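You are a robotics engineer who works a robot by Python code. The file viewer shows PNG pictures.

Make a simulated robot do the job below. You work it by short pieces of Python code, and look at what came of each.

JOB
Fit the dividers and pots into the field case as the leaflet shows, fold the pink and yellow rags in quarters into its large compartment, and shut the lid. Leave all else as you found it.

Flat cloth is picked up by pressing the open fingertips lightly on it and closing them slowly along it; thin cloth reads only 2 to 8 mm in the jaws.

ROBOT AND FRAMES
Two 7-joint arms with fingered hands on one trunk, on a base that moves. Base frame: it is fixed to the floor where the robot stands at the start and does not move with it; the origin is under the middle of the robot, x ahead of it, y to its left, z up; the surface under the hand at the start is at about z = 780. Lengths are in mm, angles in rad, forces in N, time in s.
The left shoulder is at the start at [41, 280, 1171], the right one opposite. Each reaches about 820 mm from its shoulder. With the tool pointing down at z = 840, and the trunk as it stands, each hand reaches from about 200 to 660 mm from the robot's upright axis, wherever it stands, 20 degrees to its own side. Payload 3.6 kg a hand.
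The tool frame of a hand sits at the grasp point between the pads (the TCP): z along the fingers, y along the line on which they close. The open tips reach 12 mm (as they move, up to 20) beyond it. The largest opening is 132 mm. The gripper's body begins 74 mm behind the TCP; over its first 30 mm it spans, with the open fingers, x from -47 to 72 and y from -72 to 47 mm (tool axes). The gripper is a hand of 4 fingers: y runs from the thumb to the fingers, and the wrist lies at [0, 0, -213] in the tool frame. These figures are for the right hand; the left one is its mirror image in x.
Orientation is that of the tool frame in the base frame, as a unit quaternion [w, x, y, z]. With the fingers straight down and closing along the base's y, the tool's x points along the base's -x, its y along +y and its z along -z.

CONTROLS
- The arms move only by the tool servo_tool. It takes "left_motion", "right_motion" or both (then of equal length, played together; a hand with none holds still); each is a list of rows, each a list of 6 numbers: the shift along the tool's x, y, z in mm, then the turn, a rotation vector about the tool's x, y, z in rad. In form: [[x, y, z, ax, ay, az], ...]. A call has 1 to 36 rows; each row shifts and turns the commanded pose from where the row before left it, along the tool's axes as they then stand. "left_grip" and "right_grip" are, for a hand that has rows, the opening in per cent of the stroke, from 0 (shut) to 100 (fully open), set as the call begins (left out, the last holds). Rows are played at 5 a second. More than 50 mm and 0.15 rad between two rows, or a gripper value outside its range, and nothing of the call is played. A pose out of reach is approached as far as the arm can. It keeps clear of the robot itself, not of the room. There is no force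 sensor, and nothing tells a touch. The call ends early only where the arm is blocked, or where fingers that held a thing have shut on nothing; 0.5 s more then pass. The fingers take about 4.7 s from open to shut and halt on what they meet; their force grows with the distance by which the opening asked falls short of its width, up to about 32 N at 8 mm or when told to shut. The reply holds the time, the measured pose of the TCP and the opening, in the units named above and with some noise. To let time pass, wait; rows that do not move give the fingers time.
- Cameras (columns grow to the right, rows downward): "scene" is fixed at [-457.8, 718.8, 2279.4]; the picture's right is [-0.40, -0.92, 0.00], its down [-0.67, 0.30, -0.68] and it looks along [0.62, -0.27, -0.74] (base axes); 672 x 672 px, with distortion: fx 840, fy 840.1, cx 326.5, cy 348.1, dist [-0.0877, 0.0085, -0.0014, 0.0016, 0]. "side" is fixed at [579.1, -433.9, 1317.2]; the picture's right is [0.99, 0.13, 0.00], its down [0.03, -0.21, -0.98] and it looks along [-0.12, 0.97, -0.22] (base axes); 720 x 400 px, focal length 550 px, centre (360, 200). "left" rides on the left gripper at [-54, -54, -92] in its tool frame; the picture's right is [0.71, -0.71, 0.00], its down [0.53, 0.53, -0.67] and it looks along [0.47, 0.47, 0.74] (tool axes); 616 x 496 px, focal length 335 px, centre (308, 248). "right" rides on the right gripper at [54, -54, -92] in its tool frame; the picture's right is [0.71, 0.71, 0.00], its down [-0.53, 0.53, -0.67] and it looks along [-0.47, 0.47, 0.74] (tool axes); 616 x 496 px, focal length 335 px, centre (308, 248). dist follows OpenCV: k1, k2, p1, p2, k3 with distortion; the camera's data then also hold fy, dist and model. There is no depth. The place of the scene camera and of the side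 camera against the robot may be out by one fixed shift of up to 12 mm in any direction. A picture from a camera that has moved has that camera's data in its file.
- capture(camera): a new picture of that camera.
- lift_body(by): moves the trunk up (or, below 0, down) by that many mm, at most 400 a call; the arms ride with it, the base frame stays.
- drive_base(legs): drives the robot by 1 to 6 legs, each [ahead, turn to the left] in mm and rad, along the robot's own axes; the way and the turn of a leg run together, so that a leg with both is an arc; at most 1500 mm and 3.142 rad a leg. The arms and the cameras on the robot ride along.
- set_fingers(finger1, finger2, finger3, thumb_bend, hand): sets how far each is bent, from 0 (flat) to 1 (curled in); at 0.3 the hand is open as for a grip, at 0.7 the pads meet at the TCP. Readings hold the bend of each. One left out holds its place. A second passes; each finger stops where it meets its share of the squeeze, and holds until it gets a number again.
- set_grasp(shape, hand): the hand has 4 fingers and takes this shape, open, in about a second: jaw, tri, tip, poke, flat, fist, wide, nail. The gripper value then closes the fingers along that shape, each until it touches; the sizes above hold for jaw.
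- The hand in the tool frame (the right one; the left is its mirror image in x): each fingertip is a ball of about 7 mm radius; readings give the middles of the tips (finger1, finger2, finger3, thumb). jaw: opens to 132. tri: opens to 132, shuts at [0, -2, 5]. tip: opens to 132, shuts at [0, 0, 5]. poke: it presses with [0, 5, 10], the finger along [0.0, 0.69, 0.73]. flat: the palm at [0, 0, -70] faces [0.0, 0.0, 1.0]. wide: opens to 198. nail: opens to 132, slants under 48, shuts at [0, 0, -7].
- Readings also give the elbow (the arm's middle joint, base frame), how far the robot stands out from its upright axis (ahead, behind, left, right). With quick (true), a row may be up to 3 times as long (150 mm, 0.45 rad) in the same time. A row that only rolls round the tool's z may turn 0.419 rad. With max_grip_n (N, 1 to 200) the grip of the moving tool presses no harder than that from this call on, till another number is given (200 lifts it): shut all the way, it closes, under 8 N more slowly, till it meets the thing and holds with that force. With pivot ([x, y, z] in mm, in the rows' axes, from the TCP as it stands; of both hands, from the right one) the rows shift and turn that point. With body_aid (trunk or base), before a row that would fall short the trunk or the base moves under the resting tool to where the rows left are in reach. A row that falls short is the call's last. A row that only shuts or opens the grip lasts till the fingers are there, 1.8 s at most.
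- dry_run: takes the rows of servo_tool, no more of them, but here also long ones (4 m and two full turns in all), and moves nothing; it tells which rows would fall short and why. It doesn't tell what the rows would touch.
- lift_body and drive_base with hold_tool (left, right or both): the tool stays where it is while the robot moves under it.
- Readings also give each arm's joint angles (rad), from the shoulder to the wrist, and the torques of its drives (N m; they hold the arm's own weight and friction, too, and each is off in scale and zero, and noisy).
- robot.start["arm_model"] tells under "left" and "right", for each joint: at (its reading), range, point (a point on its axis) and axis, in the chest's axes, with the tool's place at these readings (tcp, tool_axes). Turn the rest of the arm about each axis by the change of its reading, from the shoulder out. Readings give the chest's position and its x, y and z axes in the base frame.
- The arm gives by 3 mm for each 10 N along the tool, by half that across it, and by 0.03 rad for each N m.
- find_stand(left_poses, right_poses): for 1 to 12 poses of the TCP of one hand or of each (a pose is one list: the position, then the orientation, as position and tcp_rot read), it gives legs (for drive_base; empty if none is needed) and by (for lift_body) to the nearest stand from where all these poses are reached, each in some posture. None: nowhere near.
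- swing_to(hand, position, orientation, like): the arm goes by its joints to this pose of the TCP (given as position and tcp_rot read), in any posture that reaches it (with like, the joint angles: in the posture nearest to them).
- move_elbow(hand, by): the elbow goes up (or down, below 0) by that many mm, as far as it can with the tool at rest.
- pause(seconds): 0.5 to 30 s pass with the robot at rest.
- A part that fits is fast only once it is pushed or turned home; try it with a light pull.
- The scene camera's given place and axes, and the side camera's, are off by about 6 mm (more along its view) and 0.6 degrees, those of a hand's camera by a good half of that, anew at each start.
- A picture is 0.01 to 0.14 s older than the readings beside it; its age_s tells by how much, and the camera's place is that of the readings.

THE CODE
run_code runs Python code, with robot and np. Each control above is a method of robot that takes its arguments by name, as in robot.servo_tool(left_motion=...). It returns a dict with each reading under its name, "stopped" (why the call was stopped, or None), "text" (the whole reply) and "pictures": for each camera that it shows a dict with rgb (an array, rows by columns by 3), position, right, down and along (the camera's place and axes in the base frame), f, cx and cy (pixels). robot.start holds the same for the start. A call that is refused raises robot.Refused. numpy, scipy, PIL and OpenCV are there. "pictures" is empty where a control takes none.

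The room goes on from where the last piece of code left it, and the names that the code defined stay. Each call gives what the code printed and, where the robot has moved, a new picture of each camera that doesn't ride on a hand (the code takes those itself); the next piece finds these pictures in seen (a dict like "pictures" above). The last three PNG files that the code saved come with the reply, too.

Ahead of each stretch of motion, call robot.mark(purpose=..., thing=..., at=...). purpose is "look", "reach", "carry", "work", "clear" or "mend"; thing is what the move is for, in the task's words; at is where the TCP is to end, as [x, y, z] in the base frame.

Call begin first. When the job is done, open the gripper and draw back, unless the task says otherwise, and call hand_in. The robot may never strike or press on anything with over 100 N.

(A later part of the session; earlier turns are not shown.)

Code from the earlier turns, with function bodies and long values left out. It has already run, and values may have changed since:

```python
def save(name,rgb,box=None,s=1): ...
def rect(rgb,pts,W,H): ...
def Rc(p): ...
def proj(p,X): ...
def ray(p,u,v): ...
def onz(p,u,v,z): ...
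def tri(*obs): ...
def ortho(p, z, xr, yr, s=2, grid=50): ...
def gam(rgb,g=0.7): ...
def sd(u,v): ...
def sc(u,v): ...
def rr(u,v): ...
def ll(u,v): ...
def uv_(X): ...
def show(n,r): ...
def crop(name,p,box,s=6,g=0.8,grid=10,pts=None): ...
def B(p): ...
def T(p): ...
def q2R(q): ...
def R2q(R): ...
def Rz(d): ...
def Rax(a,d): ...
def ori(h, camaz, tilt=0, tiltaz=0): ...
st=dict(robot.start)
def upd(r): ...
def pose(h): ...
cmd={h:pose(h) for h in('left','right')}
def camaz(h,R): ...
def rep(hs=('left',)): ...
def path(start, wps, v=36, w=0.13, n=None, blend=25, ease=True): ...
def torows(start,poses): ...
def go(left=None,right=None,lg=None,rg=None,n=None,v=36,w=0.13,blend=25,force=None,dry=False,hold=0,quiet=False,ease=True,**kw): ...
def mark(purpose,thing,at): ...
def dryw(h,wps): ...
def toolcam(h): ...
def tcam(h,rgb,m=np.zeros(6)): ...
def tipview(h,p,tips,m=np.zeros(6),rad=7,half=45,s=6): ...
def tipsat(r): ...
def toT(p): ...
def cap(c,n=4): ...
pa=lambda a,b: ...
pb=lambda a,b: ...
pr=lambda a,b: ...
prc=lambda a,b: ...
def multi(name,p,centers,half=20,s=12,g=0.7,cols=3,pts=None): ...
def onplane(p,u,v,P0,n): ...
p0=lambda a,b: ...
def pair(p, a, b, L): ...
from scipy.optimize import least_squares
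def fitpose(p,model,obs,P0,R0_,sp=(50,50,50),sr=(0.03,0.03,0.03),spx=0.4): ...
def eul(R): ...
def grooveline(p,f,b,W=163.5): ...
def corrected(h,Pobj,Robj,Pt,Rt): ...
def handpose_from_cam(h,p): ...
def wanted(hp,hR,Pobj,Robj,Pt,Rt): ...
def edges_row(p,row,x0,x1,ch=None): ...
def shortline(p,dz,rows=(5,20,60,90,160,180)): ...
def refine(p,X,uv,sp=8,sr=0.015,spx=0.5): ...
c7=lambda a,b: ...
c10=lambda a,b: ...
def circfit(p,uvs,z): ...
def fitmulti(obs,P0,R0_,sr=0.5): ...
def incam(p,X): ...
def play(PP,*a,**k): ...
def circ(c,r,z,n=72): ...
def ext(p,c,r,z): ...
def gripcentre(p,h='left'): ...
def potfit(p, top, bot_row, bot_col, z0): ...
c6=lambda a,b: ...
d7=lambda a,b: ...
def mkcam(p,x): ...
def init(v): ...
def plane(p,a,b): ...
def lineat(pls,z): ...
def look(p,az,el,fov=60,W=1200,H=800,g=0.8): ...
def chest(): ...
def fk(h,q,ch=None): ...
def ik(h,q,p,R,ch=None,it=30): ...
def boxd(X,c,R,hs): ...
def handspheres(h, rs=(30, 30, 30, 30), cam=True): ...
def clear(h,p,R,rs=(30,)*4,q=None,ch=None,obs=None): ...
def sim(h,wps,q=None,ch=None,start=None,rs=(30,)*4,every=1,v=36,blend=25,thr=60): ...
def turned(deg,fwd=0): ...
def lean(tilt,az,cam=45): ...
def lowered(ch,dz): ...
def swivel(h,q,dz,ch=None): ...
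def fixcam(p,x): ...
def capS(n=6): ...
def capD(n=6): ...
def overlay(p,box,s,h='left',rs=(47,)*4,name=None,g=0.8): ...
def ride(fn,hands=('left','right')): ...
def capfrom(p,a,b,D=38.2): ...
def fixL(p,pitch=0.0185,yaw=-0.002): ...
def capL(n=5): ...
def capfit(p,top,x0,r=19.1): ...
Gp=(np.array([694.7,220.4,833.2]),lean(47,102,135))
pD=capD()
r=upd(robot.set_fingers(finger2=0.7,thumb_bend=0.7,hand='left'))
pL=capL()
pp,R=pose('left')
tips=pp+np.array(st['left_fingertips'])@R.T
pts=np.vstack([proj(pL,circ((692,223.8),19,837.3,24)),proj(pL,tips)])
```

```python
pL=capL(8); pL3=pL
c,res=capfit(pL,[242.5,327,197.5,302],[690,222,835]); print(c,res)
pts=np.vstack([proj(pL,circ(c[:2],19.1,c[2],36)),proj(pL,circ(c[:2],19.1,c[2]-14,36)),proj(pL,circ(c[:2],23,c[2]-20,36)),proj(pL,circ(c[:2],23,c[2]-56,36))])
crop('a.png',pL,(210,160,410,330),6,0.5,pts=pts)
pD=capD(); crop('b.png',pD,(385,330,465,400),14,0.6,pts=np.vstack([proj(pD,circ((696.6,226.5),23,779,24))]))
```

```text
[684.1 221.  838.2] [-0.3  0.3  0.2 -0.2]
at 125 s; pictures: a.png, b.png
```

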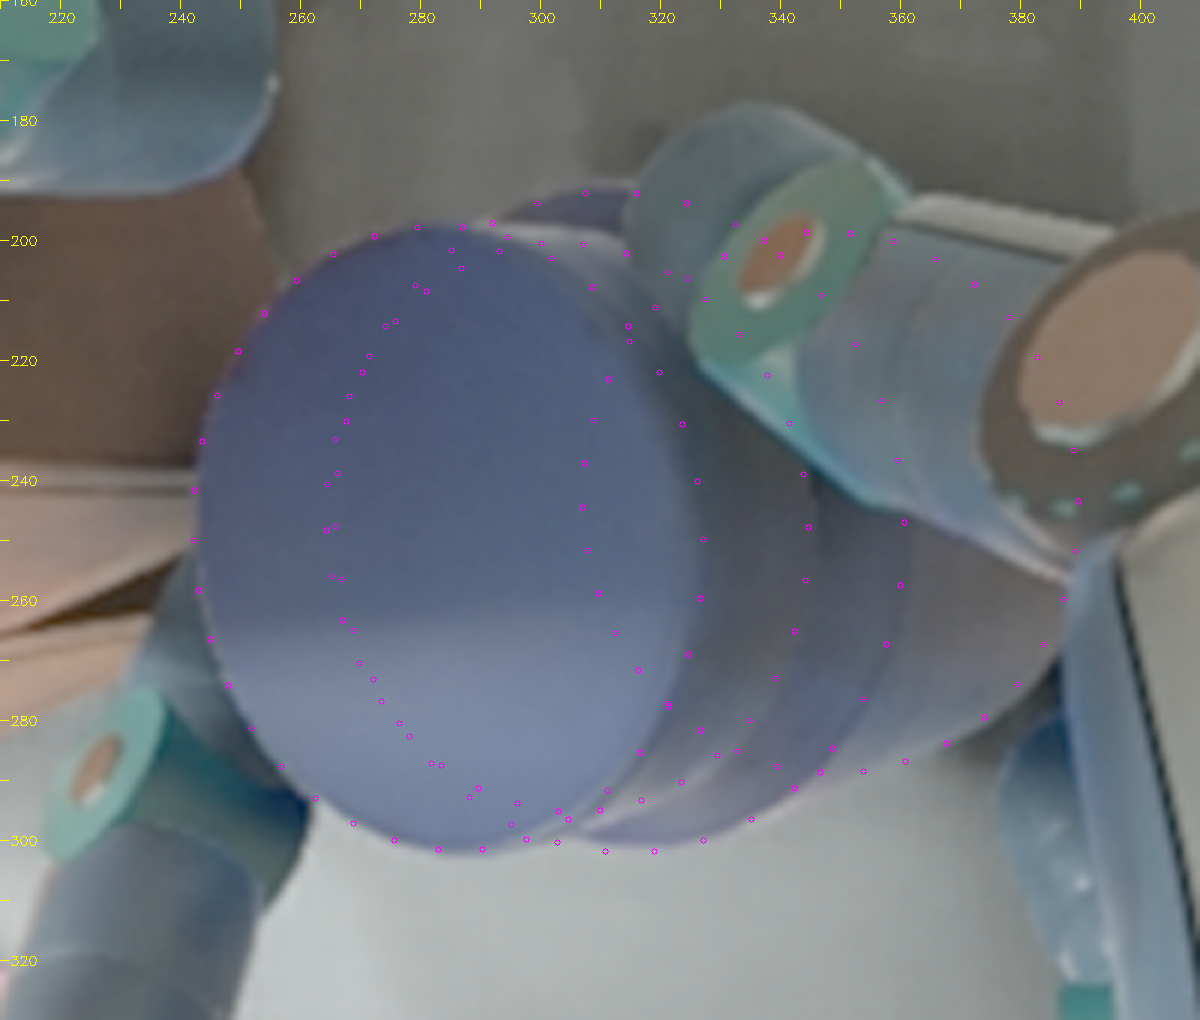

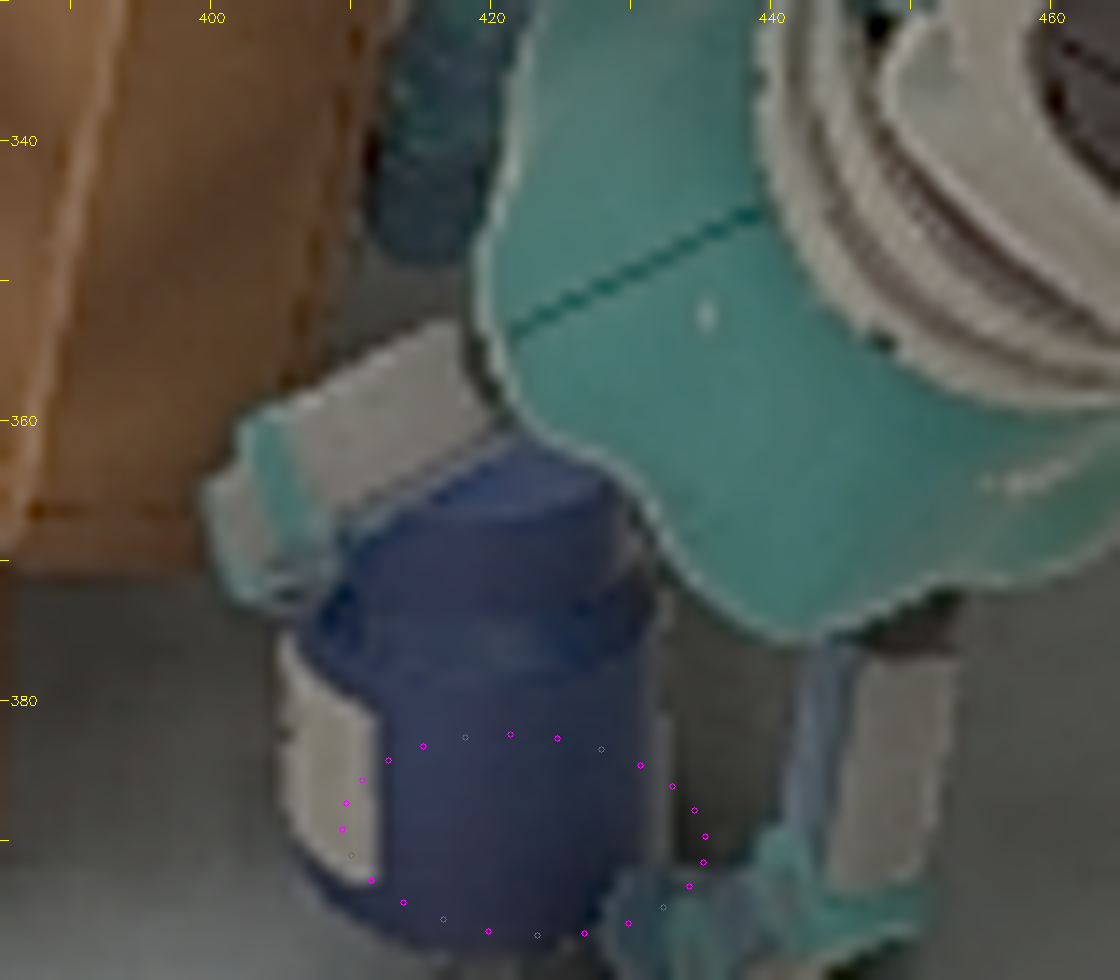

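```python
pp,R=pose('left'); potT=R.T@(c-pp); upT=R.T@np.array([0,0,1.]); print(potT,upT)
R0=cmd['left'][1]
def Ry(d): return Rz(d)@R0
cellb=np.array([534.2,487.0,843.5])
for yaw in (0,-6): print(yaw,cellb-Ry(yaw)@potT)
wp=[((699,200,838),Ry(-3)),((688,168,850),Ry(-18)),((630,140,890),Ry(-24)),((545,200,905),Ry(-15)),((540,400,900),Ry(-4)),((543,484,885),Ry(0))]
q=sim('left',wp,rs=(33,28,54,20),every=1,thr=25,v=30)
```

```text
[-3.9  9.5  0.2] [-0.7 -0.  -0.7]
0 [544.1 486.2 840.8]
-6 [544.  485.2 840.8]
0 [697. 208. 836.] elb [ 504.  212. 1083.] q [1.04, 0.86, -1.24, 0.78, -2.1, 1.88, 0.92] e0.000 {'lid': (11, 'hand4'), 'shelf': (9, 'fore55'), 'table': (7, 'hand18')}
1 [695. 189. 842.] elb [ 506.  217. 1088.] q [1.05, 0.88, -1.25, 0.92, -2.12, 1.89, 0.93] e0.000 {'lid': (19, 'hand0'), 'shelf': (8, 'fore54'), 'table': (13, 'hand18')}
2 [689. 174. 848.] elb [ 507.  228. 1094.] q [1.05, 0.92, -1.27, 1.08, -2.14, 1.9, 0.94] e0.000 {'shelf': (13, 'fore54'), 'table': (20, 'hand18')}
3 [674. 161. 860.] elb [ 508.  238. 1101.] q [1.05, 0.96, -1.27, 1.24, -2.14, 1.94, 0.97] e0.000 {'shelf': (12, 'hand40')}
4 [652. 151. 875.] elb [ 509.  247. 1107.] q [1.05, 0.99, -1.25, 1.39, -2.12, 2.0, 1.04] e0.000 {'shelf': (9, 'hand40')}
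5 [630. 146. 888.] elb [ 511.  254. 1126.] q [1.11, 1.04, -1.33, 1.54, -2.04, 2.01, 1.13] e0.000 {'shelf': (24, 'hand40')}
6 [607. 156. 894.] elb [ 512.  265. 1140.] q [1.14, 1.1, -1.39, 1.64, -1.94, 2.01, 1.24] e0.000 {}
7 [584. 173. 898.] elb [ 509.  282. 1150.] q [1.14, 1.16, -1.42, 1.75, -1.87, 2.01, 1.34] e0.000 {}
8 [561. 189. 902.] elb [ 506.  298. 1157.] q [1.13, 1.22, -1.43, 1.85, -1.82, 2.01, 1.43] e0.000 {}
9 [547. 211. 904.] elb [ 499.  318. 1163.] q [1.11, 1.29, -1.42, 1.93, -1.8, 2.0, 1.48] e0.000 {}
10 [544. 239. 904.] elb [ 491.  340. 1171.] q [1.08, 1.36, -1.43, 1.96, -1.8, 1.96, 1.47] e0.000 {}
11 [543. 268. 903.] elb [ 480.  361. 1180.] q [1.05, 1.44, -1.43, 1.99, -1.82, 1.92, 1.45] e0.000 {}
12 [543. 297. 903.] elb [ 469.  380. 1190.] q [1.02, 1.52, -1.44, 2.0, -1.83, 1.88, 1.42] e0.000 {}
13 [542. 326. 902.] elb [ 457.  397. 1200.] q [0.98, 1.59, -1.45, 2.0, -1.84, 1.83, 1.38] e0.000 {}
14 [541. 355. 901.] elb [ 445.  411. 1209.] q [0.95, 1.66, -1.47, 2.0, -1.85, 1.78, 1.34] e0.000 {}
15 [540. 384. 900.] elb [ 433.  423. 1219.] q [0.92, 1.72, -1.48, 1.98, -1.86, 1.72, 1.3] e0.000 {}
16 [541. 412. 898.] elb [ 422.  432. 1226.] q [0.89, 1.77, -1.5, 1.95, -1.87, 1.66, 1.26] e0.000 {}
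17 [541. 441. 893.] elb [ 414.  439. 1231.] q [0.86, 1.8, -1.52, 1.91, -1.88, 1.59, 1.22] e0.000 {'case': (21, 'hand18')}
18 [542. 470. 888.] elb [ 408.  443. 1235.] q [0.82, 1.83, -1.54, 1.85, -1.88, 1.52, 1.17] e0.000 {'case': (16, 'hand18')}
19 [543. 484. 885.] elb [ 406.  445. 1236.] q [0.81, 1.84, -1.56, 1.82, -1.88, 1.49, 1.15] e0.000 {'case': (14, 'hand18')}
at 125 s; pictures: none, as the robot has not moved
```

```python
wp=[((699,203,837),Ry(-4)),((692,182,841),Ry(-34)),((665,165,868),Ry(-47)),((610,160,895),Ry(-46)),((548,225,905),Ry(-32)),((542,400,902),Ry(-8)),((544,485,888),Ry(0))]
q=sim('left',wp,rs=(33,28,54,20),every=1,thr=30,v=34)
```

```text
0 [698. 208. 836.] elb [ 505.  217. 1084.] q [1.04, 0.87, -1.25, 0.82, -2.1, 1.87, 0.92] e0.000 {'lid': (12, 'hand4'), 'shelf': (10, 'fore54'), 'table': (7, 'hand18')}
1 [697. 198. 838.] elb [ 505.  229. 1089.] q [1.03, 0.91, -1.26, 0.97, -2.13, 1.86, 0.91] e0.000 {'lid': (18, 'hand1'), 'shelf': (12, 'fore54'), 'table': (9, 'hand18')}
2 [696. 193. 839.] elb [ 506.  243. 1093.] q [1.02, 0.96, -1.28, 1.11, -2.16, 1.84, 0.9] e0.000 {'lid': (22, 'hand1'), 'shelf': (19, 'fore54'), 'table': (10, 'hand18')}
3 [694. 188. 840.] elb [ 505.  255. 1098.] q [1.01, 1.0, -1.3, 1.24, -2.2, 1.81, 0.88] e0.000 {'lid': (26, 'hand0'), 'shelf': (27, 'fore53'), 'table': (11, 'hand18')}
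4 [691. 182. 842.] elb [ 505.  267. 1104.] q [1.01, 1.04, -1.32, 1.37, -2.24, 1.79, 0.86] e0.000 {'lid': (29, 'hand9'), 'table': (13, 'hand18')}
5 [680. 174. 853.] elb [ 504.  281. 1114.] q [1.01, 1.1, -1.34, 1.53, -2.27, 1.79, 0.85] e0.000 {'table': (24, 'hand18')}
6 [662. 166. 868.] elb [ 503.  296. 1126.] q [1.02, 1.16, -1.35, 1.71, -2.3, 1.81, 0.85] e0.000 {}
7 [635. 162. 883.] elb [ 502.  300. 1132.] q [1.02, 1.18, -1.33, 1.83, -2.27, 1.89, 0.92] e0.000 {}
8 [607. 167. 894.] elb [ 500.  308. 1136.] q [1.02, 1.21, -1.31, 1.94, -2.23, 1.96, 1.0] e0.000 {}
9 [584. 187. 899.] elb [ 496.  323. 1139.] q [0.98, 1.26, -1.28, 2.01, -2.17, 2.01, 1.1] e0.000 {}
10 [562. 211. 903.] elb [ 491.  338. 1151.] q [0.99, 1.32, -1.32, 2.08, -2.08, 2.01, 1.22] e0.000 {}
11 [548. 238. 905.] elb [ 482.  358. 1159.] q [0.95, 1.39, -1.3, 2.13, -2.04, 2.0, 1.28] e0.000 {}
12 [546. 271. 904.] elb [ 470.  379. 1171.] q [0.91, 1.48, -1.3, 2.13, -2.02, 1.95, 1.29] e0.000 {}
13 [545. 304. 904.] elb [ 457.  398. 1184.] q [0.87, 1.56, -1.3, 2.11, -1.99, 1.89, 1.29] e0.000 {}
14 [544. 337. 903.] elb [ 444.  414. 1198.] q [0.83, 1.64, -1.3, 2.09, -1.97, 1.83, 1.28] e0.000 {}
15 [543. 370. 903.] elb [ 431.  426. 1210.] q [0.79, 1.71, -1.31, 2.05, -1.95, 1.76, 1.26] e0.000 {}
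16 [542. 403. 901.] elb [ 420.  435. 1221.] q [0.75, 1.76, -1.33, 2.0, -1.92, 1.69, 1.24] e0.000 {'case': (29, 'hand18')}
17 [543. 436. 896.] elb [ 411.  442. 1229.] q [0.72, 1.8, -1.35, 1.94, -1.91, 1.61, 1.2] e0.000 {'case': (25, 'hand18')}
18 [544. 469. 891.] elb [ 405.  446. 1233.] q [0.68, 1.83, -1.38, 1.86, -1.89, 1.54, 1.16] e0.000 {'case': (19, 'hand18')}
19 [544. 485. 888.] elb [ 403.  448. 1234.] q [0.66, 1.84, -1.39, 1.82, -1.88, 1.5, 1.14] e0.000 {'lid': (29, 'hand49'), 'case': (17, 'hand18')}
at 125 s; pictures: none, as the robot has not moved
```

```python
mark('carry','blue pot',(544,486,841))
go(left=[((698,206,837.5),Ry(-3)),((692,183,842),Ry(-34))],v=20,w=0.12,blend=10)
pL=capL(); pp,R=pose('left'); c=pp+R@potT; print(st['left_bend'],st['left_fingertips'])
pts=np.vstack([proj(pL,circ(c[:2],19.1,c[2],36)),proj(pL,circ(c[:2],23,c[2]-56,36))])
crop('a.png',pL,(210,160,410,330),6,0.5,pts=pts)
```

```text
left T [690.8 184.  842.5] az 12.4 z [0.275, 0.682, -0.678] w 19.0 err [-1.2  1.   0.5] 0.007 j [1.01, 1.06, -1.33, 1.4, -2.25, 1.79, 0.86] elb [ 505.4  271.9 1105.9]
t 126.6 stopped None
[0.54, 0.59, 0.4, 0.81] [[-33.6, -0.4, 4.8], [-0.3, 21.6, 11.0], [55.1, 0.0, 4.8], [-0.7, 0.9, 1.6]]
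at 127 s; pictures: scene, side, a.png
```

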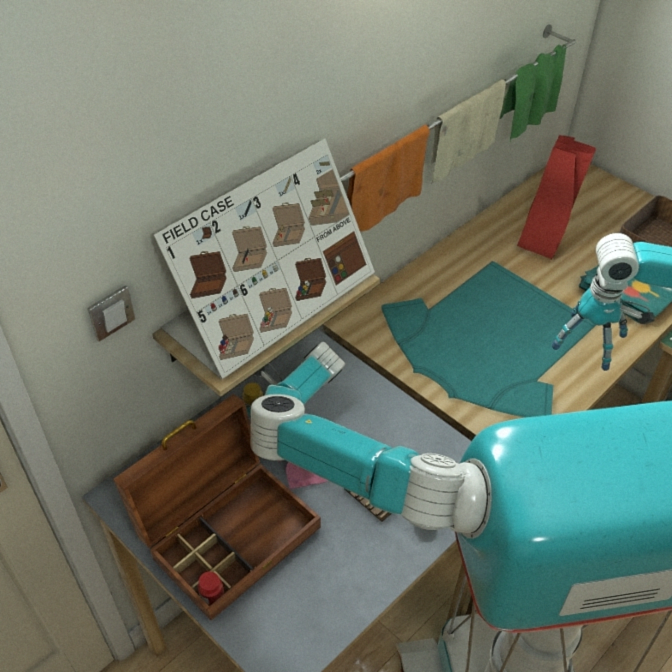

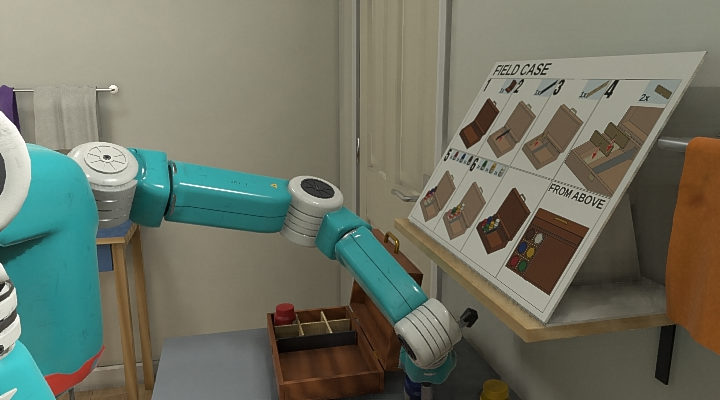

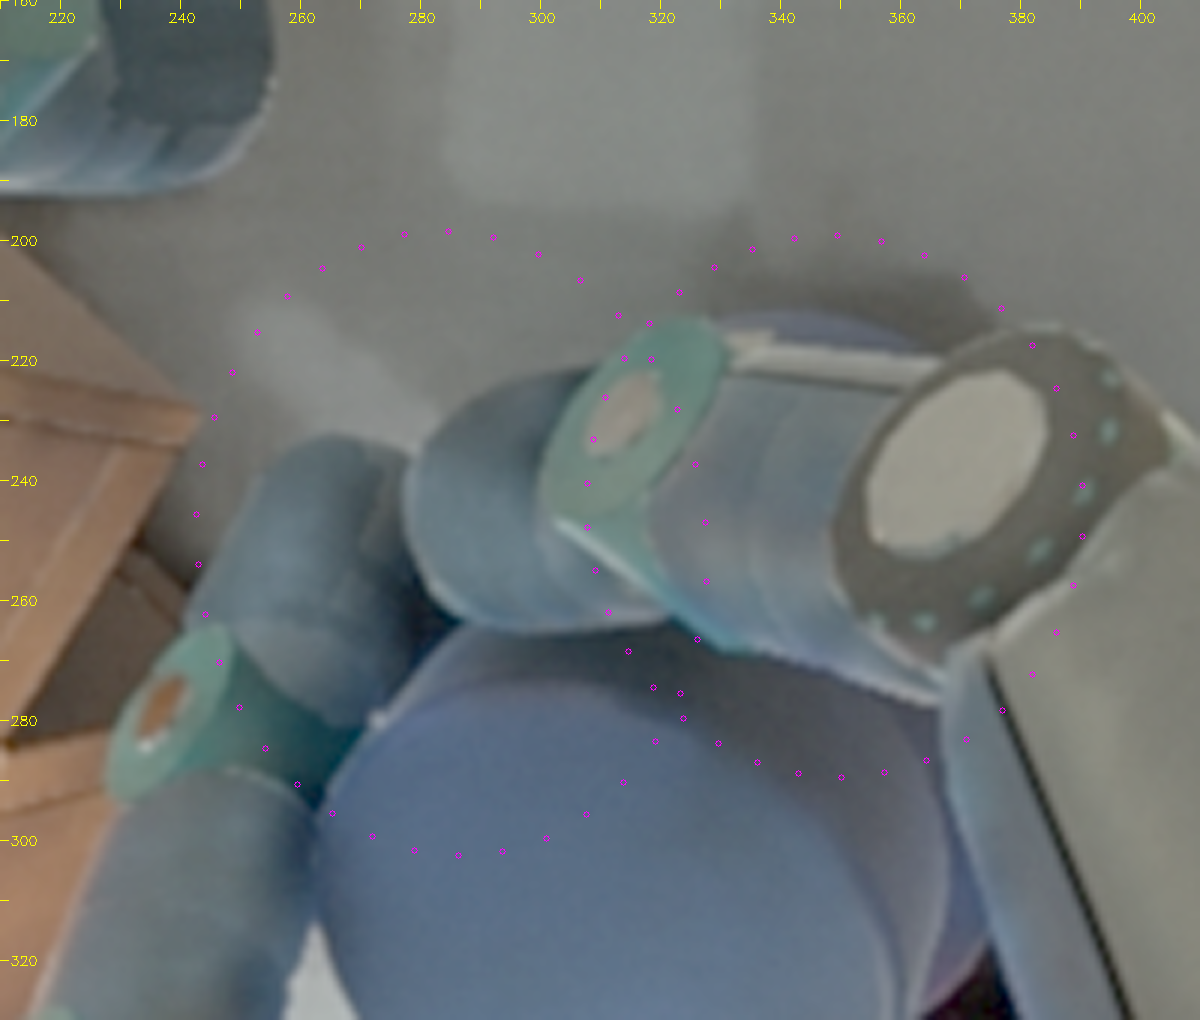

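```python
pL=capL(8); pL4=pL
crop('a.png',pL,(170,160,470,460),4,0.55)
pD=capD(); crop('b.png',pD,(380,330,470,400),14,0.6)
pS=capS(); crop('c.png',pS,(220,360,360,500),8,0.6)
print(pL['position'], st['left_joint torques'])
```

```text
[730.3 135.1 945.2] [11.67, 7.02, 3.98, 0.16, -0.11, 0.38, 0.08]
at 127 s; pictures: a.png, b.png, c.png
```

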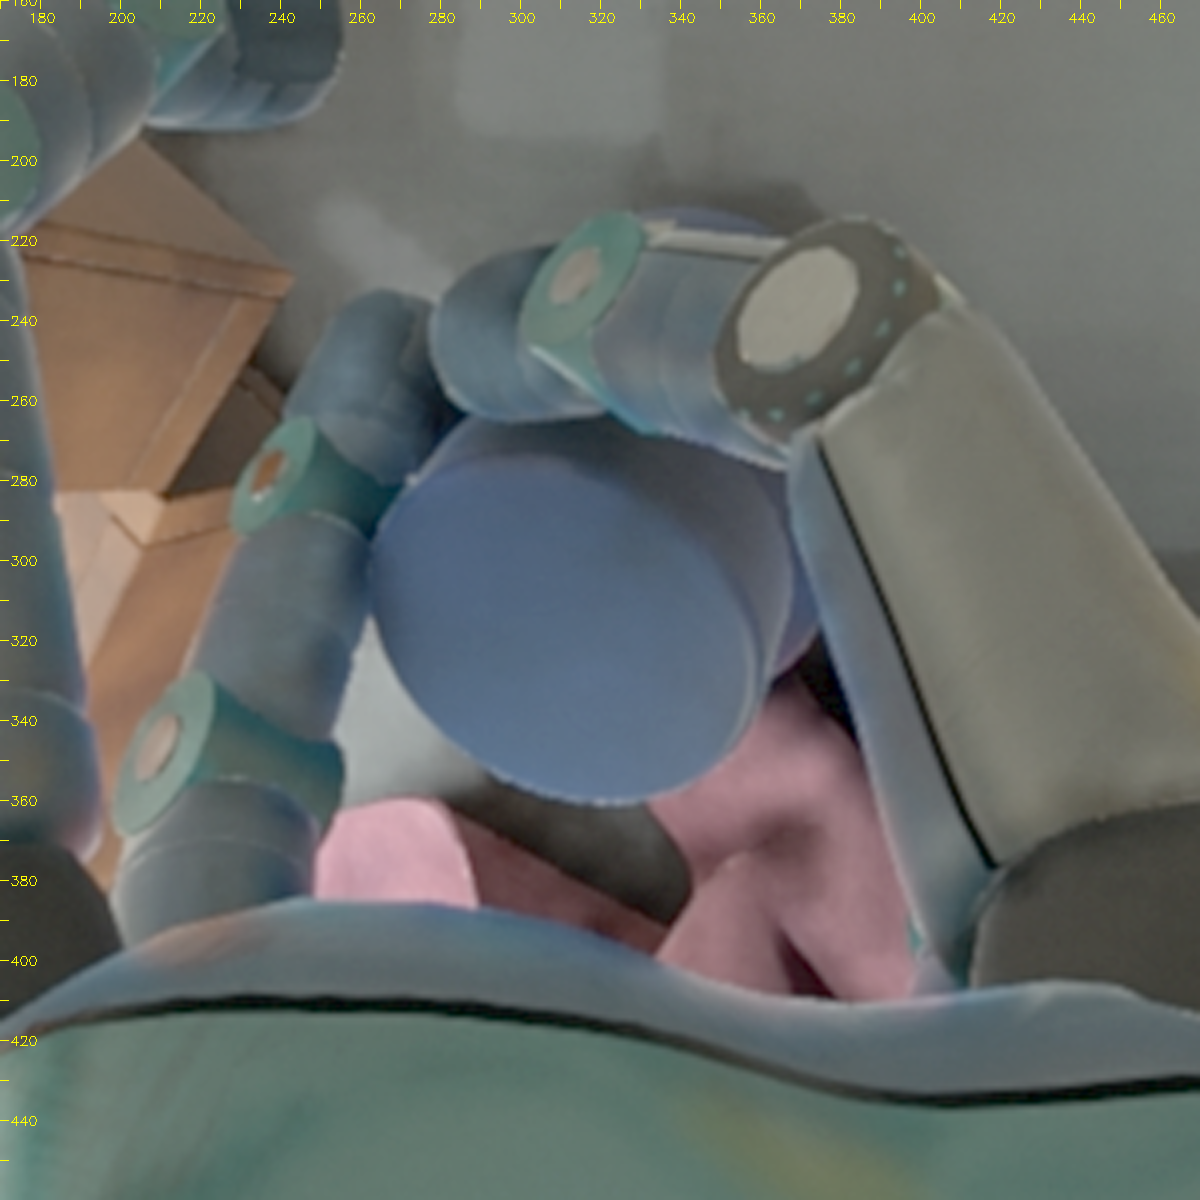

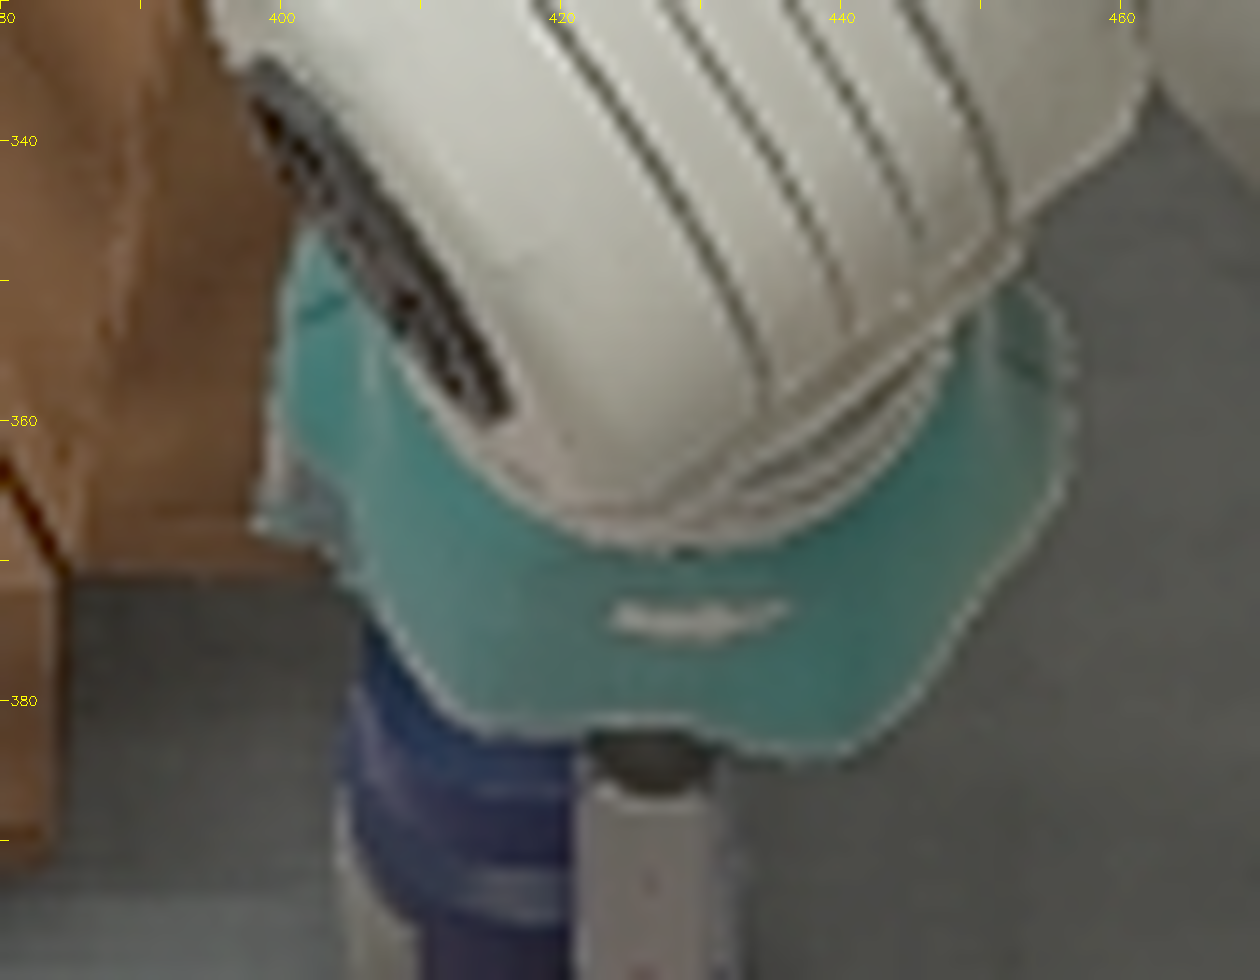

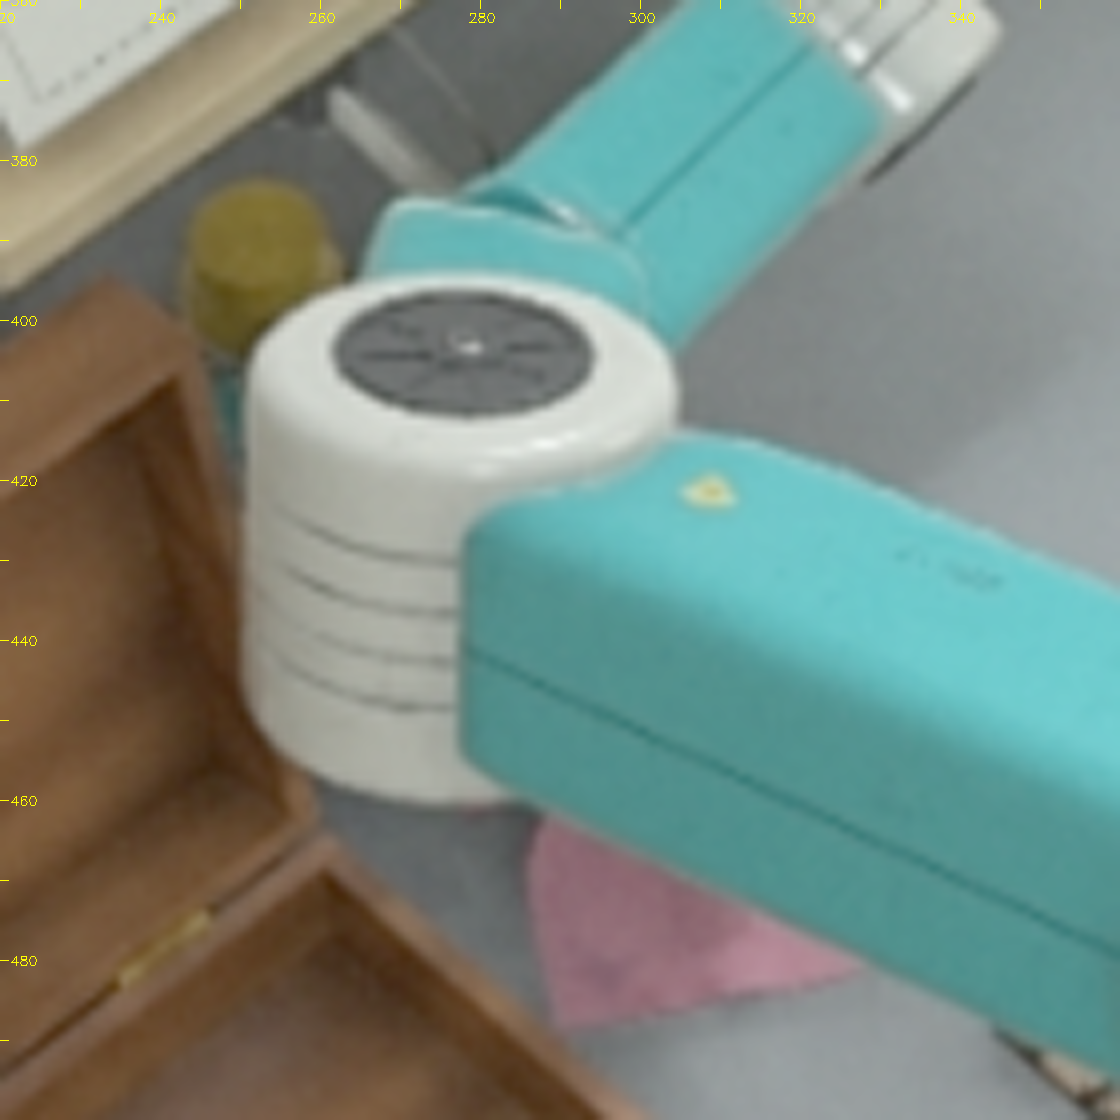

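```python
def ring(c,ax,r,h,n=240):
    ax=ax/np.linalg.norm(ax); e1=np.cross(ax,[0,1,0.]); e1/=np.linalg.norm(e1); e2=np.cross(ax,e1); a=np.linspace(0,2*np.pi,n,endpoint=False)
    return c-h*ax+r*(np.outer(np.cos(a),e1)+np.outer(np.sin(a),e2))
def dpoly(uv,pts):
    A=uv;Bq=np.roll(uv,-1,0);d=Bq-A; out=[]
    for x in np.array(pts,float):
        t=np.clip(((x-A)*d).sum(1)/(d*d).sum(1),0,1); v=x-(A+t[:,None]*d); i=np.argmin((v*v).sum(1))
        out.append(np.linalg.norm(v[i])*np.sign(d[i,0]*v[i,1]-d[i,1]*v[i,0]))
    return np.array(out)
def potpose(p,obs,x0):
    def f(x):
        ax=np.array([x[3],x[4],1.]); return np.concatenate([dpoly(proj(p,ring(x[:3],ax,r,h)),pts) for r,h,pts in obs])
    s=least_squares(f,np.array(x0,float),diff_step=1e-5,x_scale=[1,1,1,.02,.02]); ax=np.array([s.x[3],s.x[4],1.]); ax/=np.linalg.norm(ax)
    return s.x[:3],ax,s.fun.round(1)
obs=[(19.1,0,[(262.7,303),(299,273.2),(359,328),(321,361),(272,281.5),(330,281),(347,298),(352,347),(337,358),(296,356),(275,338),(266,321)]),(19.1,14,[(367.7,305),(286,265)]),(22.5,55.5,[(332,212.7),(342,211.8),(355,214.5),(364,218)])]
c,ax,res=potpose(pL,obs,[680,165,838,-0.1,-0.3]); print(c,ax.round(3).tolist(),'tilt',np.degrees(np.arccos(ax[2])),res)
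ft=ring(c,ax,23,56); print('foot centre',c-56*ax,'lowest',ft[np.argmin(ft[:,2])])
pp,R=pose('left'); tips=pp+np.array(st['left_fingertips'])@R.T; print(tips.round(1))
for t in tips:
    h=(c-t)@ax; print('h',round(h,1),'r',round(np.linalg.norm(c-h*ax-t),1))
pts=np.vstack([proj(pL,ring(c,ax,r_,h_,30)) for r_,h_ in((19.1,0),(19.1,14),(23,20),(23,56))])
crop('a.png',pL,(220,190,420,390),6,0.55,pts=pts)
pts=np.vstack([proj(pD,ring(c,ax,r_,h_,30)) for r_,h_ in((19.1,0),(19.1,14),(23,20),(23,56))])
crop('b.png',pD,(380,330,470,400),14,0.6,pts=pts)
```

```text
[667.4 168.7 841.5] [-0.207, -0.333, 0.92] tilt 23.112139919697796 [-1.2 -0.2 -0.5  0.7  0.1  1.1 -0.8 -0.9 -0.2  2.   0.1 -1.5  0.4  0.4  0.9  0.6 -0.3 -0.4]
foot centre [679.  187.4 790. ] lowest [667.7 169.5 781. ]
[[700.9 208.3 863.9]
 [673.8 199.7 835.2]
 [678.4 152.5 798.8]
 [690.6 185.9 841.9]]
h -0.5 r 56.5
h 17.5 r 27.2
h 36.2 r 30.0
h 10.1 r 27.0
at 127 s; pictures: a.png, b.png
```

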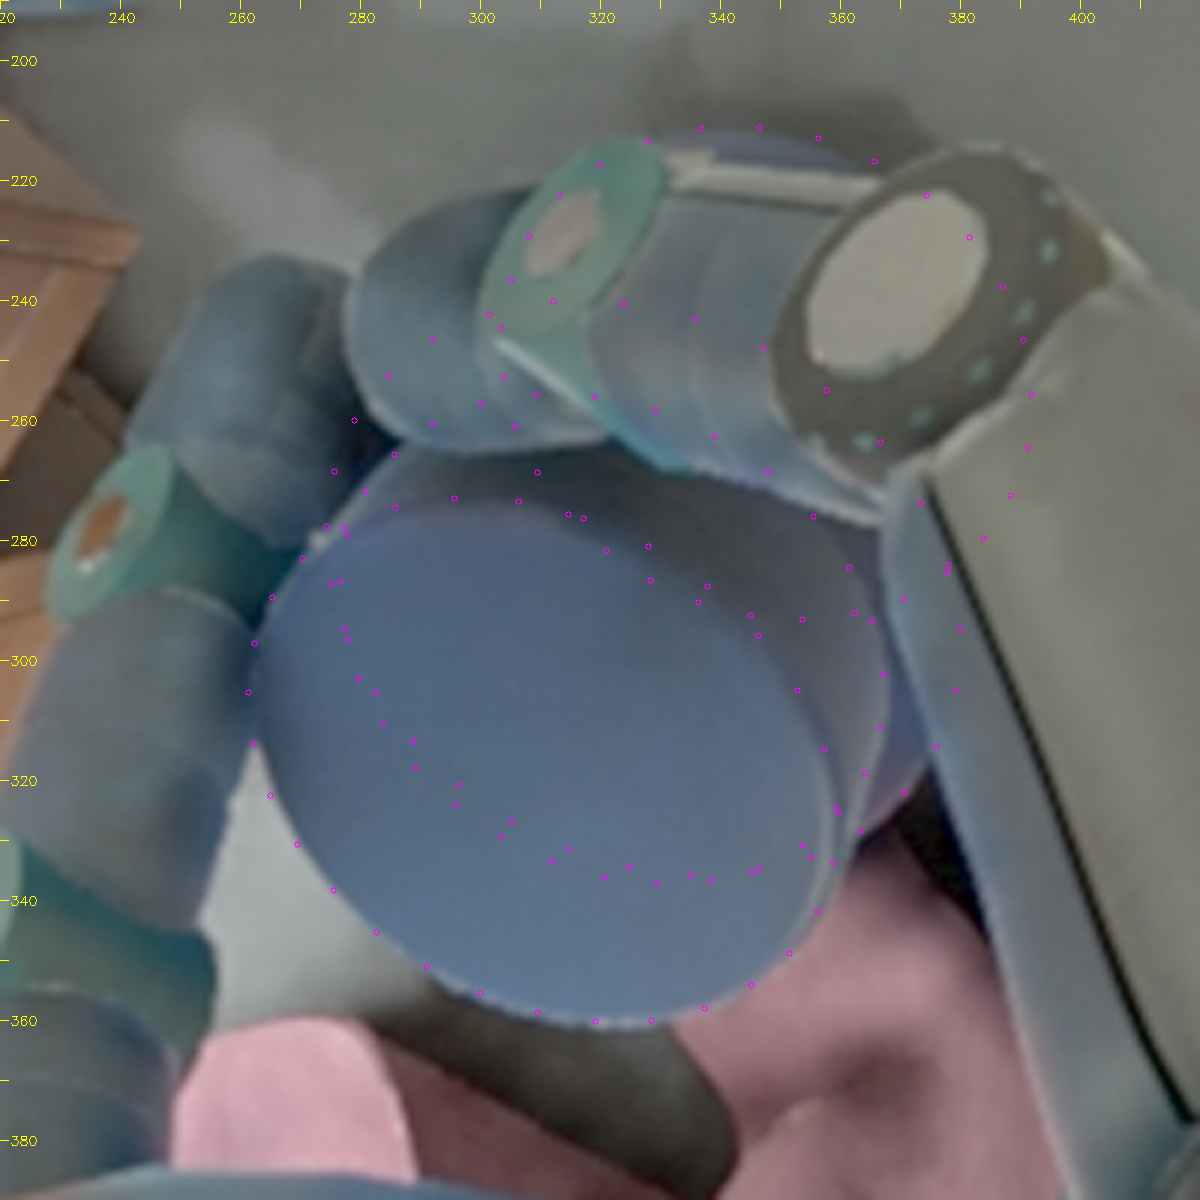

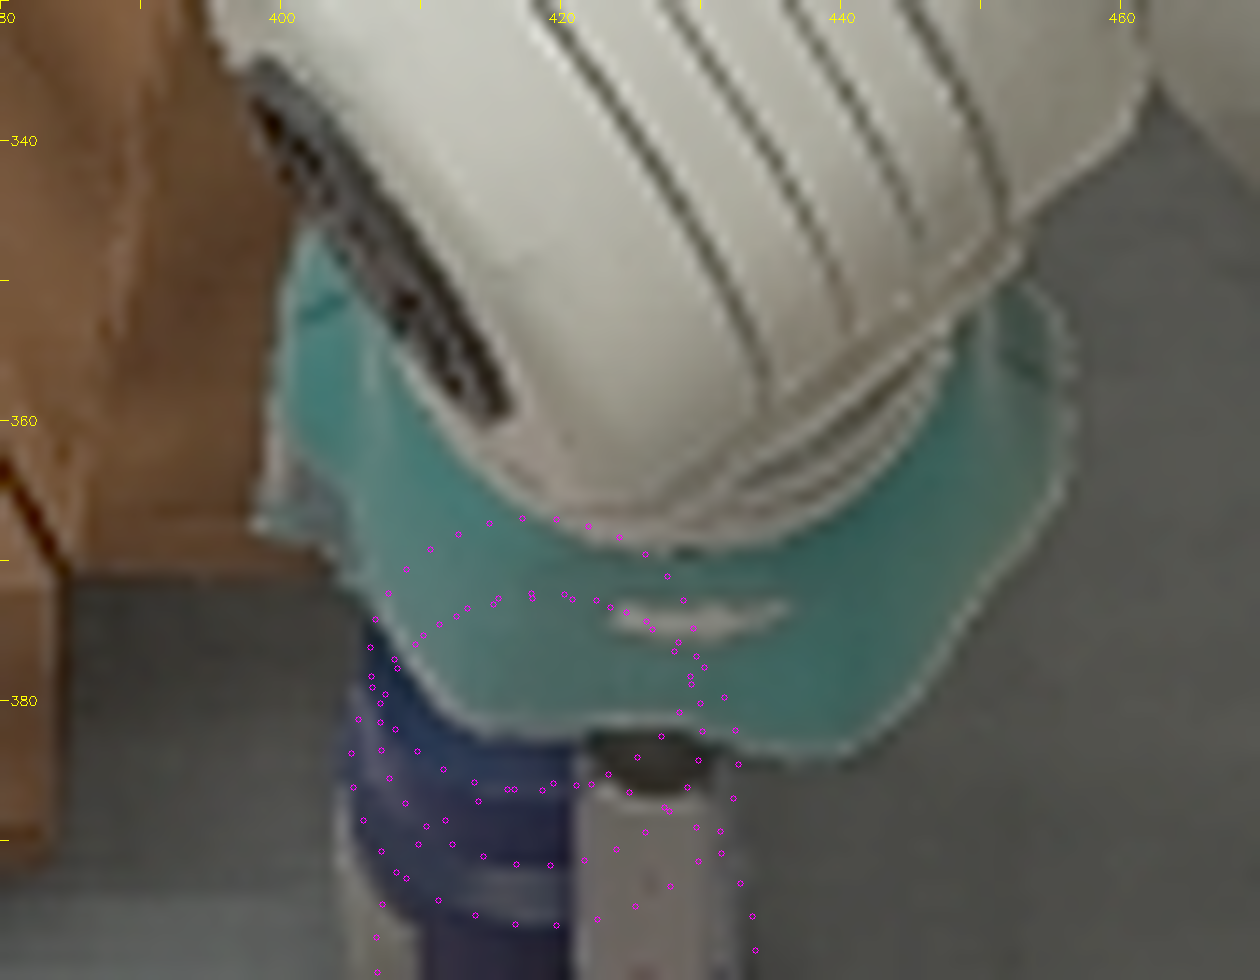

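```python
mark('mend','blue pot',(680,189,835))
r=upd(robot.set_fingers(finger2=0.46,thumb_bend=0.52,hand='left')); rep(); print(st['left_bend'],st['left_fingertips'])
pL=capL(6); pp,R=pose('left')
pts=np.vstack([proj(pL,circ((680,189),19.1,837,36)),proj(pL,circ((680,189),23,781,36))])
crop('a.png',pL,(170,130,470,430),4,0.55,pts=pts)
```

```text
left T [690.6 183.9 842.4] az 12.6 z [0.272, 0.682, -0.679] w 33.1 err [-1.4  0.9  0.4] 0.008 j [1.01, 1.06, -1.33, 1.4, -2.25, 1.79, 0.86] elb [ 505.   270.5 1106. ]
t 127.9 stopped None
[0.54, 0.47, 0.41, 0.53] [[-33.6, -0.4, 4.8], [0.2, 43.6, 8.5], [53.9, 0.3, 4.9], [-0.4, -33.8, 5.0]]
at 128 s; pictures: scene, side, a.png
```

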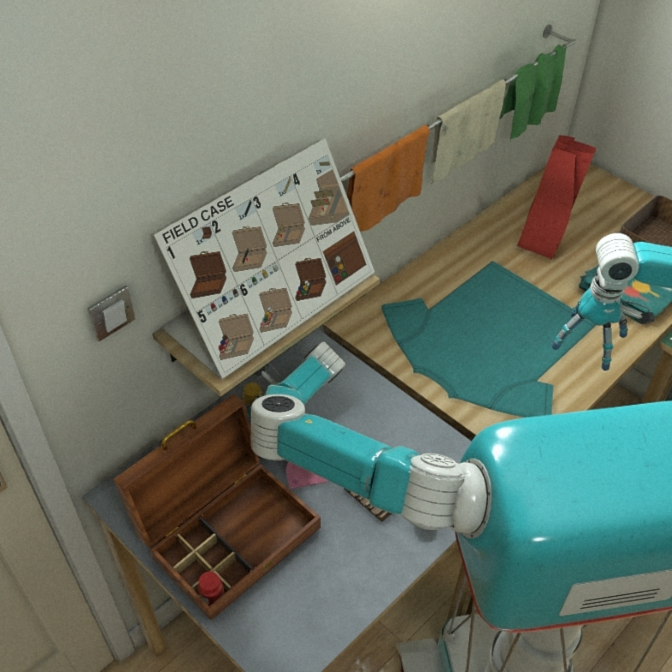

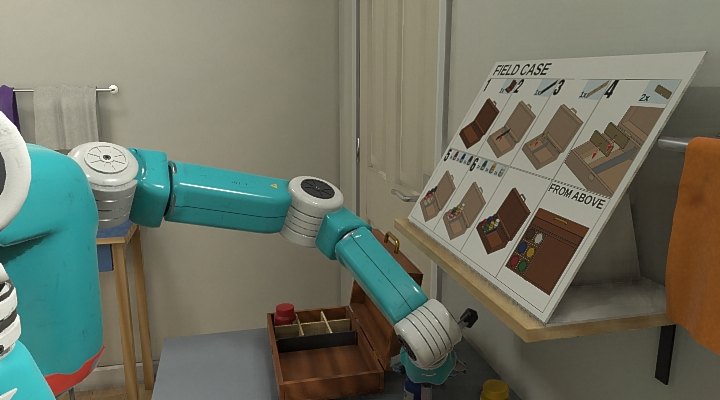

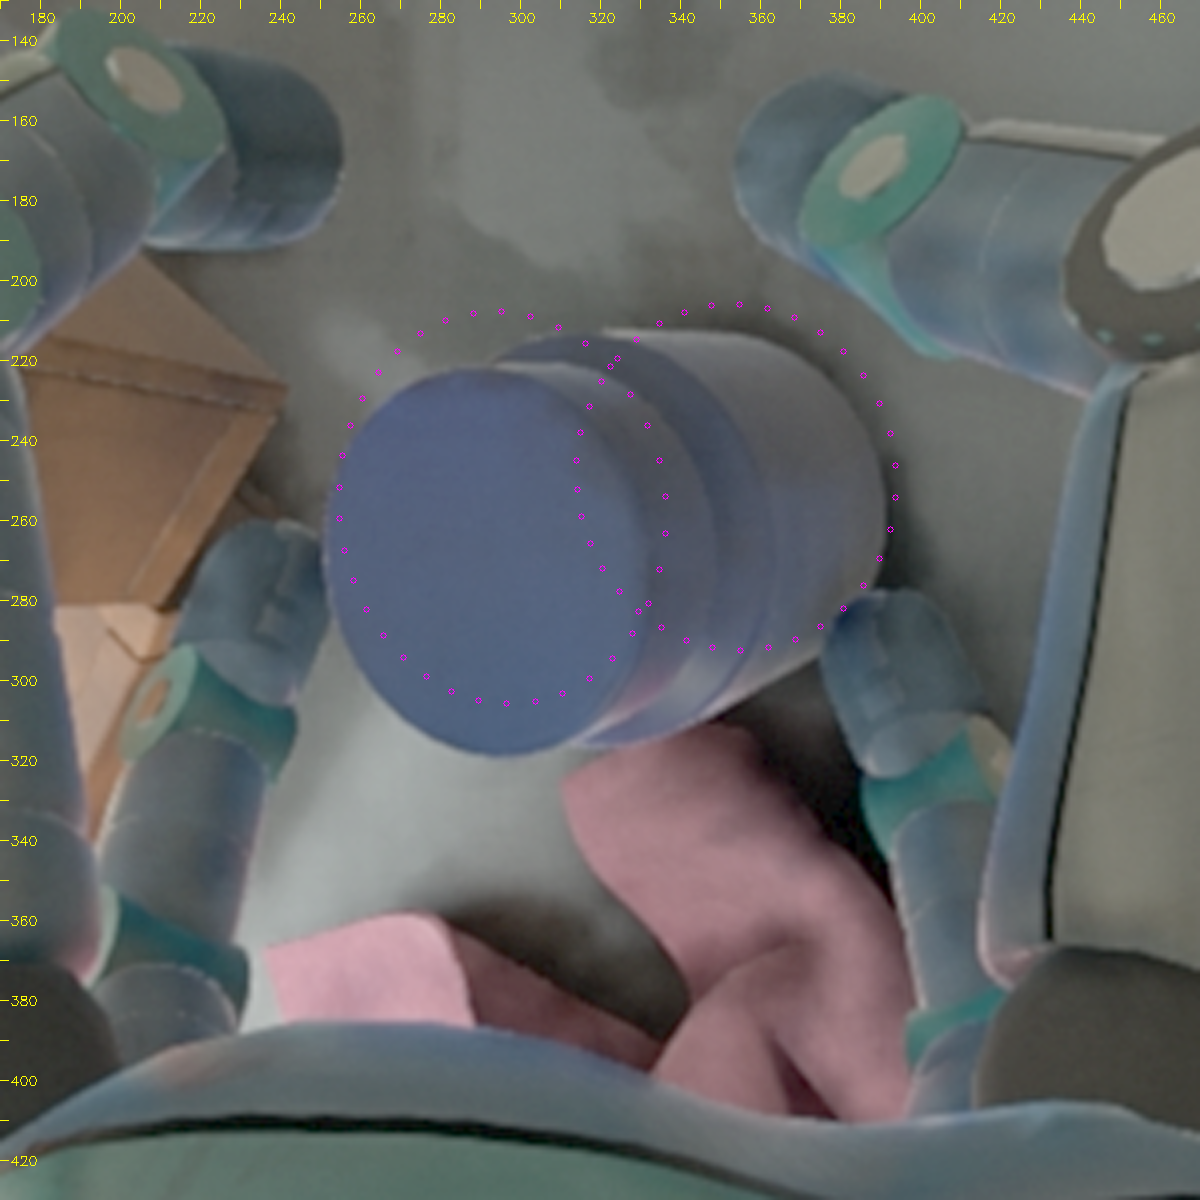

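```python
c,res=capfit(pL,[250.5,332,221.5,319],[680,186,837]); print(c,res); cb=c.copy()
q=np.array(st['left_joint angles'])
for tilt in (16,19,22,25):
  for az in (20,35,50):
    for camaz_ in (0,-20,-40,-60):
        R=ori('left',camaz_,tilt,az); P=np.array([cb[0],cb[1],829.5])-5*R[:,2]
        qq=q.copy()
        for p_,R_ in path(cmd['left'],[(P,R)]): qq,e=ik('left',qq,p_,R_)
        cl=clear('left',P,R,(36,)*4,qq,obs=['lid','shelf','leaflet','case'])
        if min(x[0] for x in cl.values())>0: print(tilt,az,camaz_,cl,np.round(qq,2).tolist())
```

```text
[675.  187.2 838. ] [ 0.2 -0.2 -0.2  0.2]
19 20 0 {'lid': (5, 'hand14'), 'shelf': (10, 'hand40'), 'case': (20, 'hand12'), 'leaflet': (32, 'hand40')} [0.81, 1.46, -1.17, 1.75, -2.02, 1.13, 0.48]
19 35 0 {'lid': (7, 'hand14'), 'shelf': (3, 'hand40'), 'case': (22, 'hand11'), 'leaflet': (25, 'hand40')} [0.84, 1.41, -1.18, 1.7, -2.0, 1.24, 0.45]
22 20 0 {'lid': (5, 'hand14'), 'shelf': (21, 'hand40'), 'case': (20, 'hand12'), 'leaflet': (42, 'hand40')} [0.81, 1.46, -1.19, 1.78, -2.1, 1.14, 0.55]
22 35 0 {'lid': (8, 'hand14'), 'shelf': (13, 'hand40'), 'case': (22, 'hand11'), 'leaflet': (35, 'hand40')} [0.85, 1.4, -1.2, 1.73, -2.07, 1.26, 0.51]
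22 50 0 {'lid': (11, 'hand14'), 'shelf': (2, 'hand40'), 'case': (24, 'hand10'), 'leaflet': (24, 'hand40')} [0.89, 1.34, -1.21, 1.65, -2.02, 1.37, 0.45]
22 50 -20 {'lid': (1, 'hand15'), 'shelf': (2, 'hand40'), 'case': (30, 'hand9'), 'leaflet': (24, 'hand40')} [0.93, 1.35, -1.27, 1.65, -2.0, 1.34, 0.11]
25 20 0 {'lid': (6, 'hand14'), 'shelf': (32, 'hand40'), 'case': (19, 'hand12'), 'leaflet': (53, 'hand40')} [0.81, 1.46, -1.21, 1.81, -2.18, 1.15, 0.62]
25 35 0 {'lid': (9, 'hand14'), 'shelf': (23, 'hand40'), 'case': (22, 'hand11'), 'leaflet': (44, 'hand40')} [0.86, 1.39, -1.23, 1.75, -2.13, 1.28, 0.57]
25 50 0 {'lid': (12, 'hand14'), 'shelf': (10, 'hand40'), 'case': (24, 'hand10'), 'leaflet': (32, 'hand40')} [0.9, 1.33, -1.23, 1.66, -2.07, 1.4, 0.49]
25 50 -20 {'lid': (3, 'hand15'), 'shelf': (10, 'hand40'), 'case': (30, 'hand9'), 'leaflet': (32, 'hand40')} [0.94, 1.34, -1.29, 1.66, -2.05, 1.37, 0.16]
25 50 -60 {'lid': (2, 'hand15'), 'shelf': (10, 'hand40'), 'case': (31, 'hand18'), 'leaflet': (32, 'hand40')} [1.03, 1.35, -1.41, 1.66, -2.02, 1.33, -0.52]
at 128 s; pictures: none, as the robot has not moved
```

```python
def potd(X,c):
    r=np.linalg.norm(X[:,:2]-c[:2],axis=1); z=X[:,2]
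    def cyl(R_,z0,z1):
        a=r-R_; b=np.maximum(z-z1,z0-z); return np.where((a>0)&(b>0),np.hypot(a,b),np.maximum(a,b))
    return np.minimum(cyl(19.1,c[2]-20,c[2]),cyl(23,c[2]-56,c[2]-19))
def simpot(h,wps,c,r0,r1,v=30,w=0.13,blend=15,n=None):
    q=np.array(st[h+'_joint angles']); r0=np.array(r0,float)
    for i,(p,R) in enumerate(path(cmd[h],wps,v=v,w=w,blend=blend,n=n)):
        rs=r0+np.clip(r1-r0,-2.8*(i+2),2.8*(i+2)); q,e=ik(h,q,p,R); S=handspheres(h,rs); X=p+S[:,:3]@R.T; d=potd(X,c)-S[:,3]
        print(i,p.round(),'pot',d.min().round(1),np.argmin(d),{k:x for k,x in clear(h,p,R,rs,q).items() if x[0]<25},'j6 %.2f'%q[5])
for ca in (0,10,20):
    Rg=ori('left',ca,20,25); Pg=np.array([cb[0],cb[1],830.])-5*Rg[:,2]
    print(ca,Pg,clear('left',Pg,Rg,(37,)*4,None,obs=['lid','shelf','case']))
Rg=ori('left',8,20,27); Pg=np.array([cb[0],cb[1],830.])-5*Rg[:,2]
simpot('left',[((678,184,846),ori('left',10,31,45)),(Pg,Rg)],cb,(33.6,43.6,54,33.8),38)
```

```text
0 [673.4 186.5 834.7] {'lid': (6, 'hand14'), 'shelf': (11, 'hand40'), 'case': (20, 'hand11')}
10 [673.4 186.5 834.7] {'lid': (6, 'hand7'), 'shelf': (11, 'hand40'), 'case': (21, 'hand11')}
20 [673.4 186.5 834.7] {'lid': (-1, 'hand6'), 'shelf': (11, 'hand40'), 'case': (24, 'hand11')}
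0 [690. 183. 843.] pot -2.5 9 {'lid': (23, 'hand9'), 'table': (19, 'hand18')} j6 1.74
1 [685. 183. 844.] pot 1.3 9 {'lid': (20, 'hand9'), 'shelf': (23, 'hand40')} j6 1.64
2 [681. 184. 845.] pot 3.4 18 {'lid': (18, 'hand9'), 'shelf': (21, 'hand40')} j6 1.53
3 [677. 184. 844.] pot 4.3 18 {'lid': (14, 'hand6'), 'shelf': (19, 'hand40')} j6 1.41
4 [675. 186. 838.] pot 5.0 18 {'lid': (10, 'hand6'), 'shelf': (13, 'hand40'), 'case': (23, 'hand10')} j6 1.27
5 [673. 186. 835.] pot 6.2 18 {'lid': (8, 'hand7'), 'shelf': (11, 'hand40'), 'case': (20, 'hand11')} j6 1.19
at 128 s; pictures: none, as the robot has not moved
```

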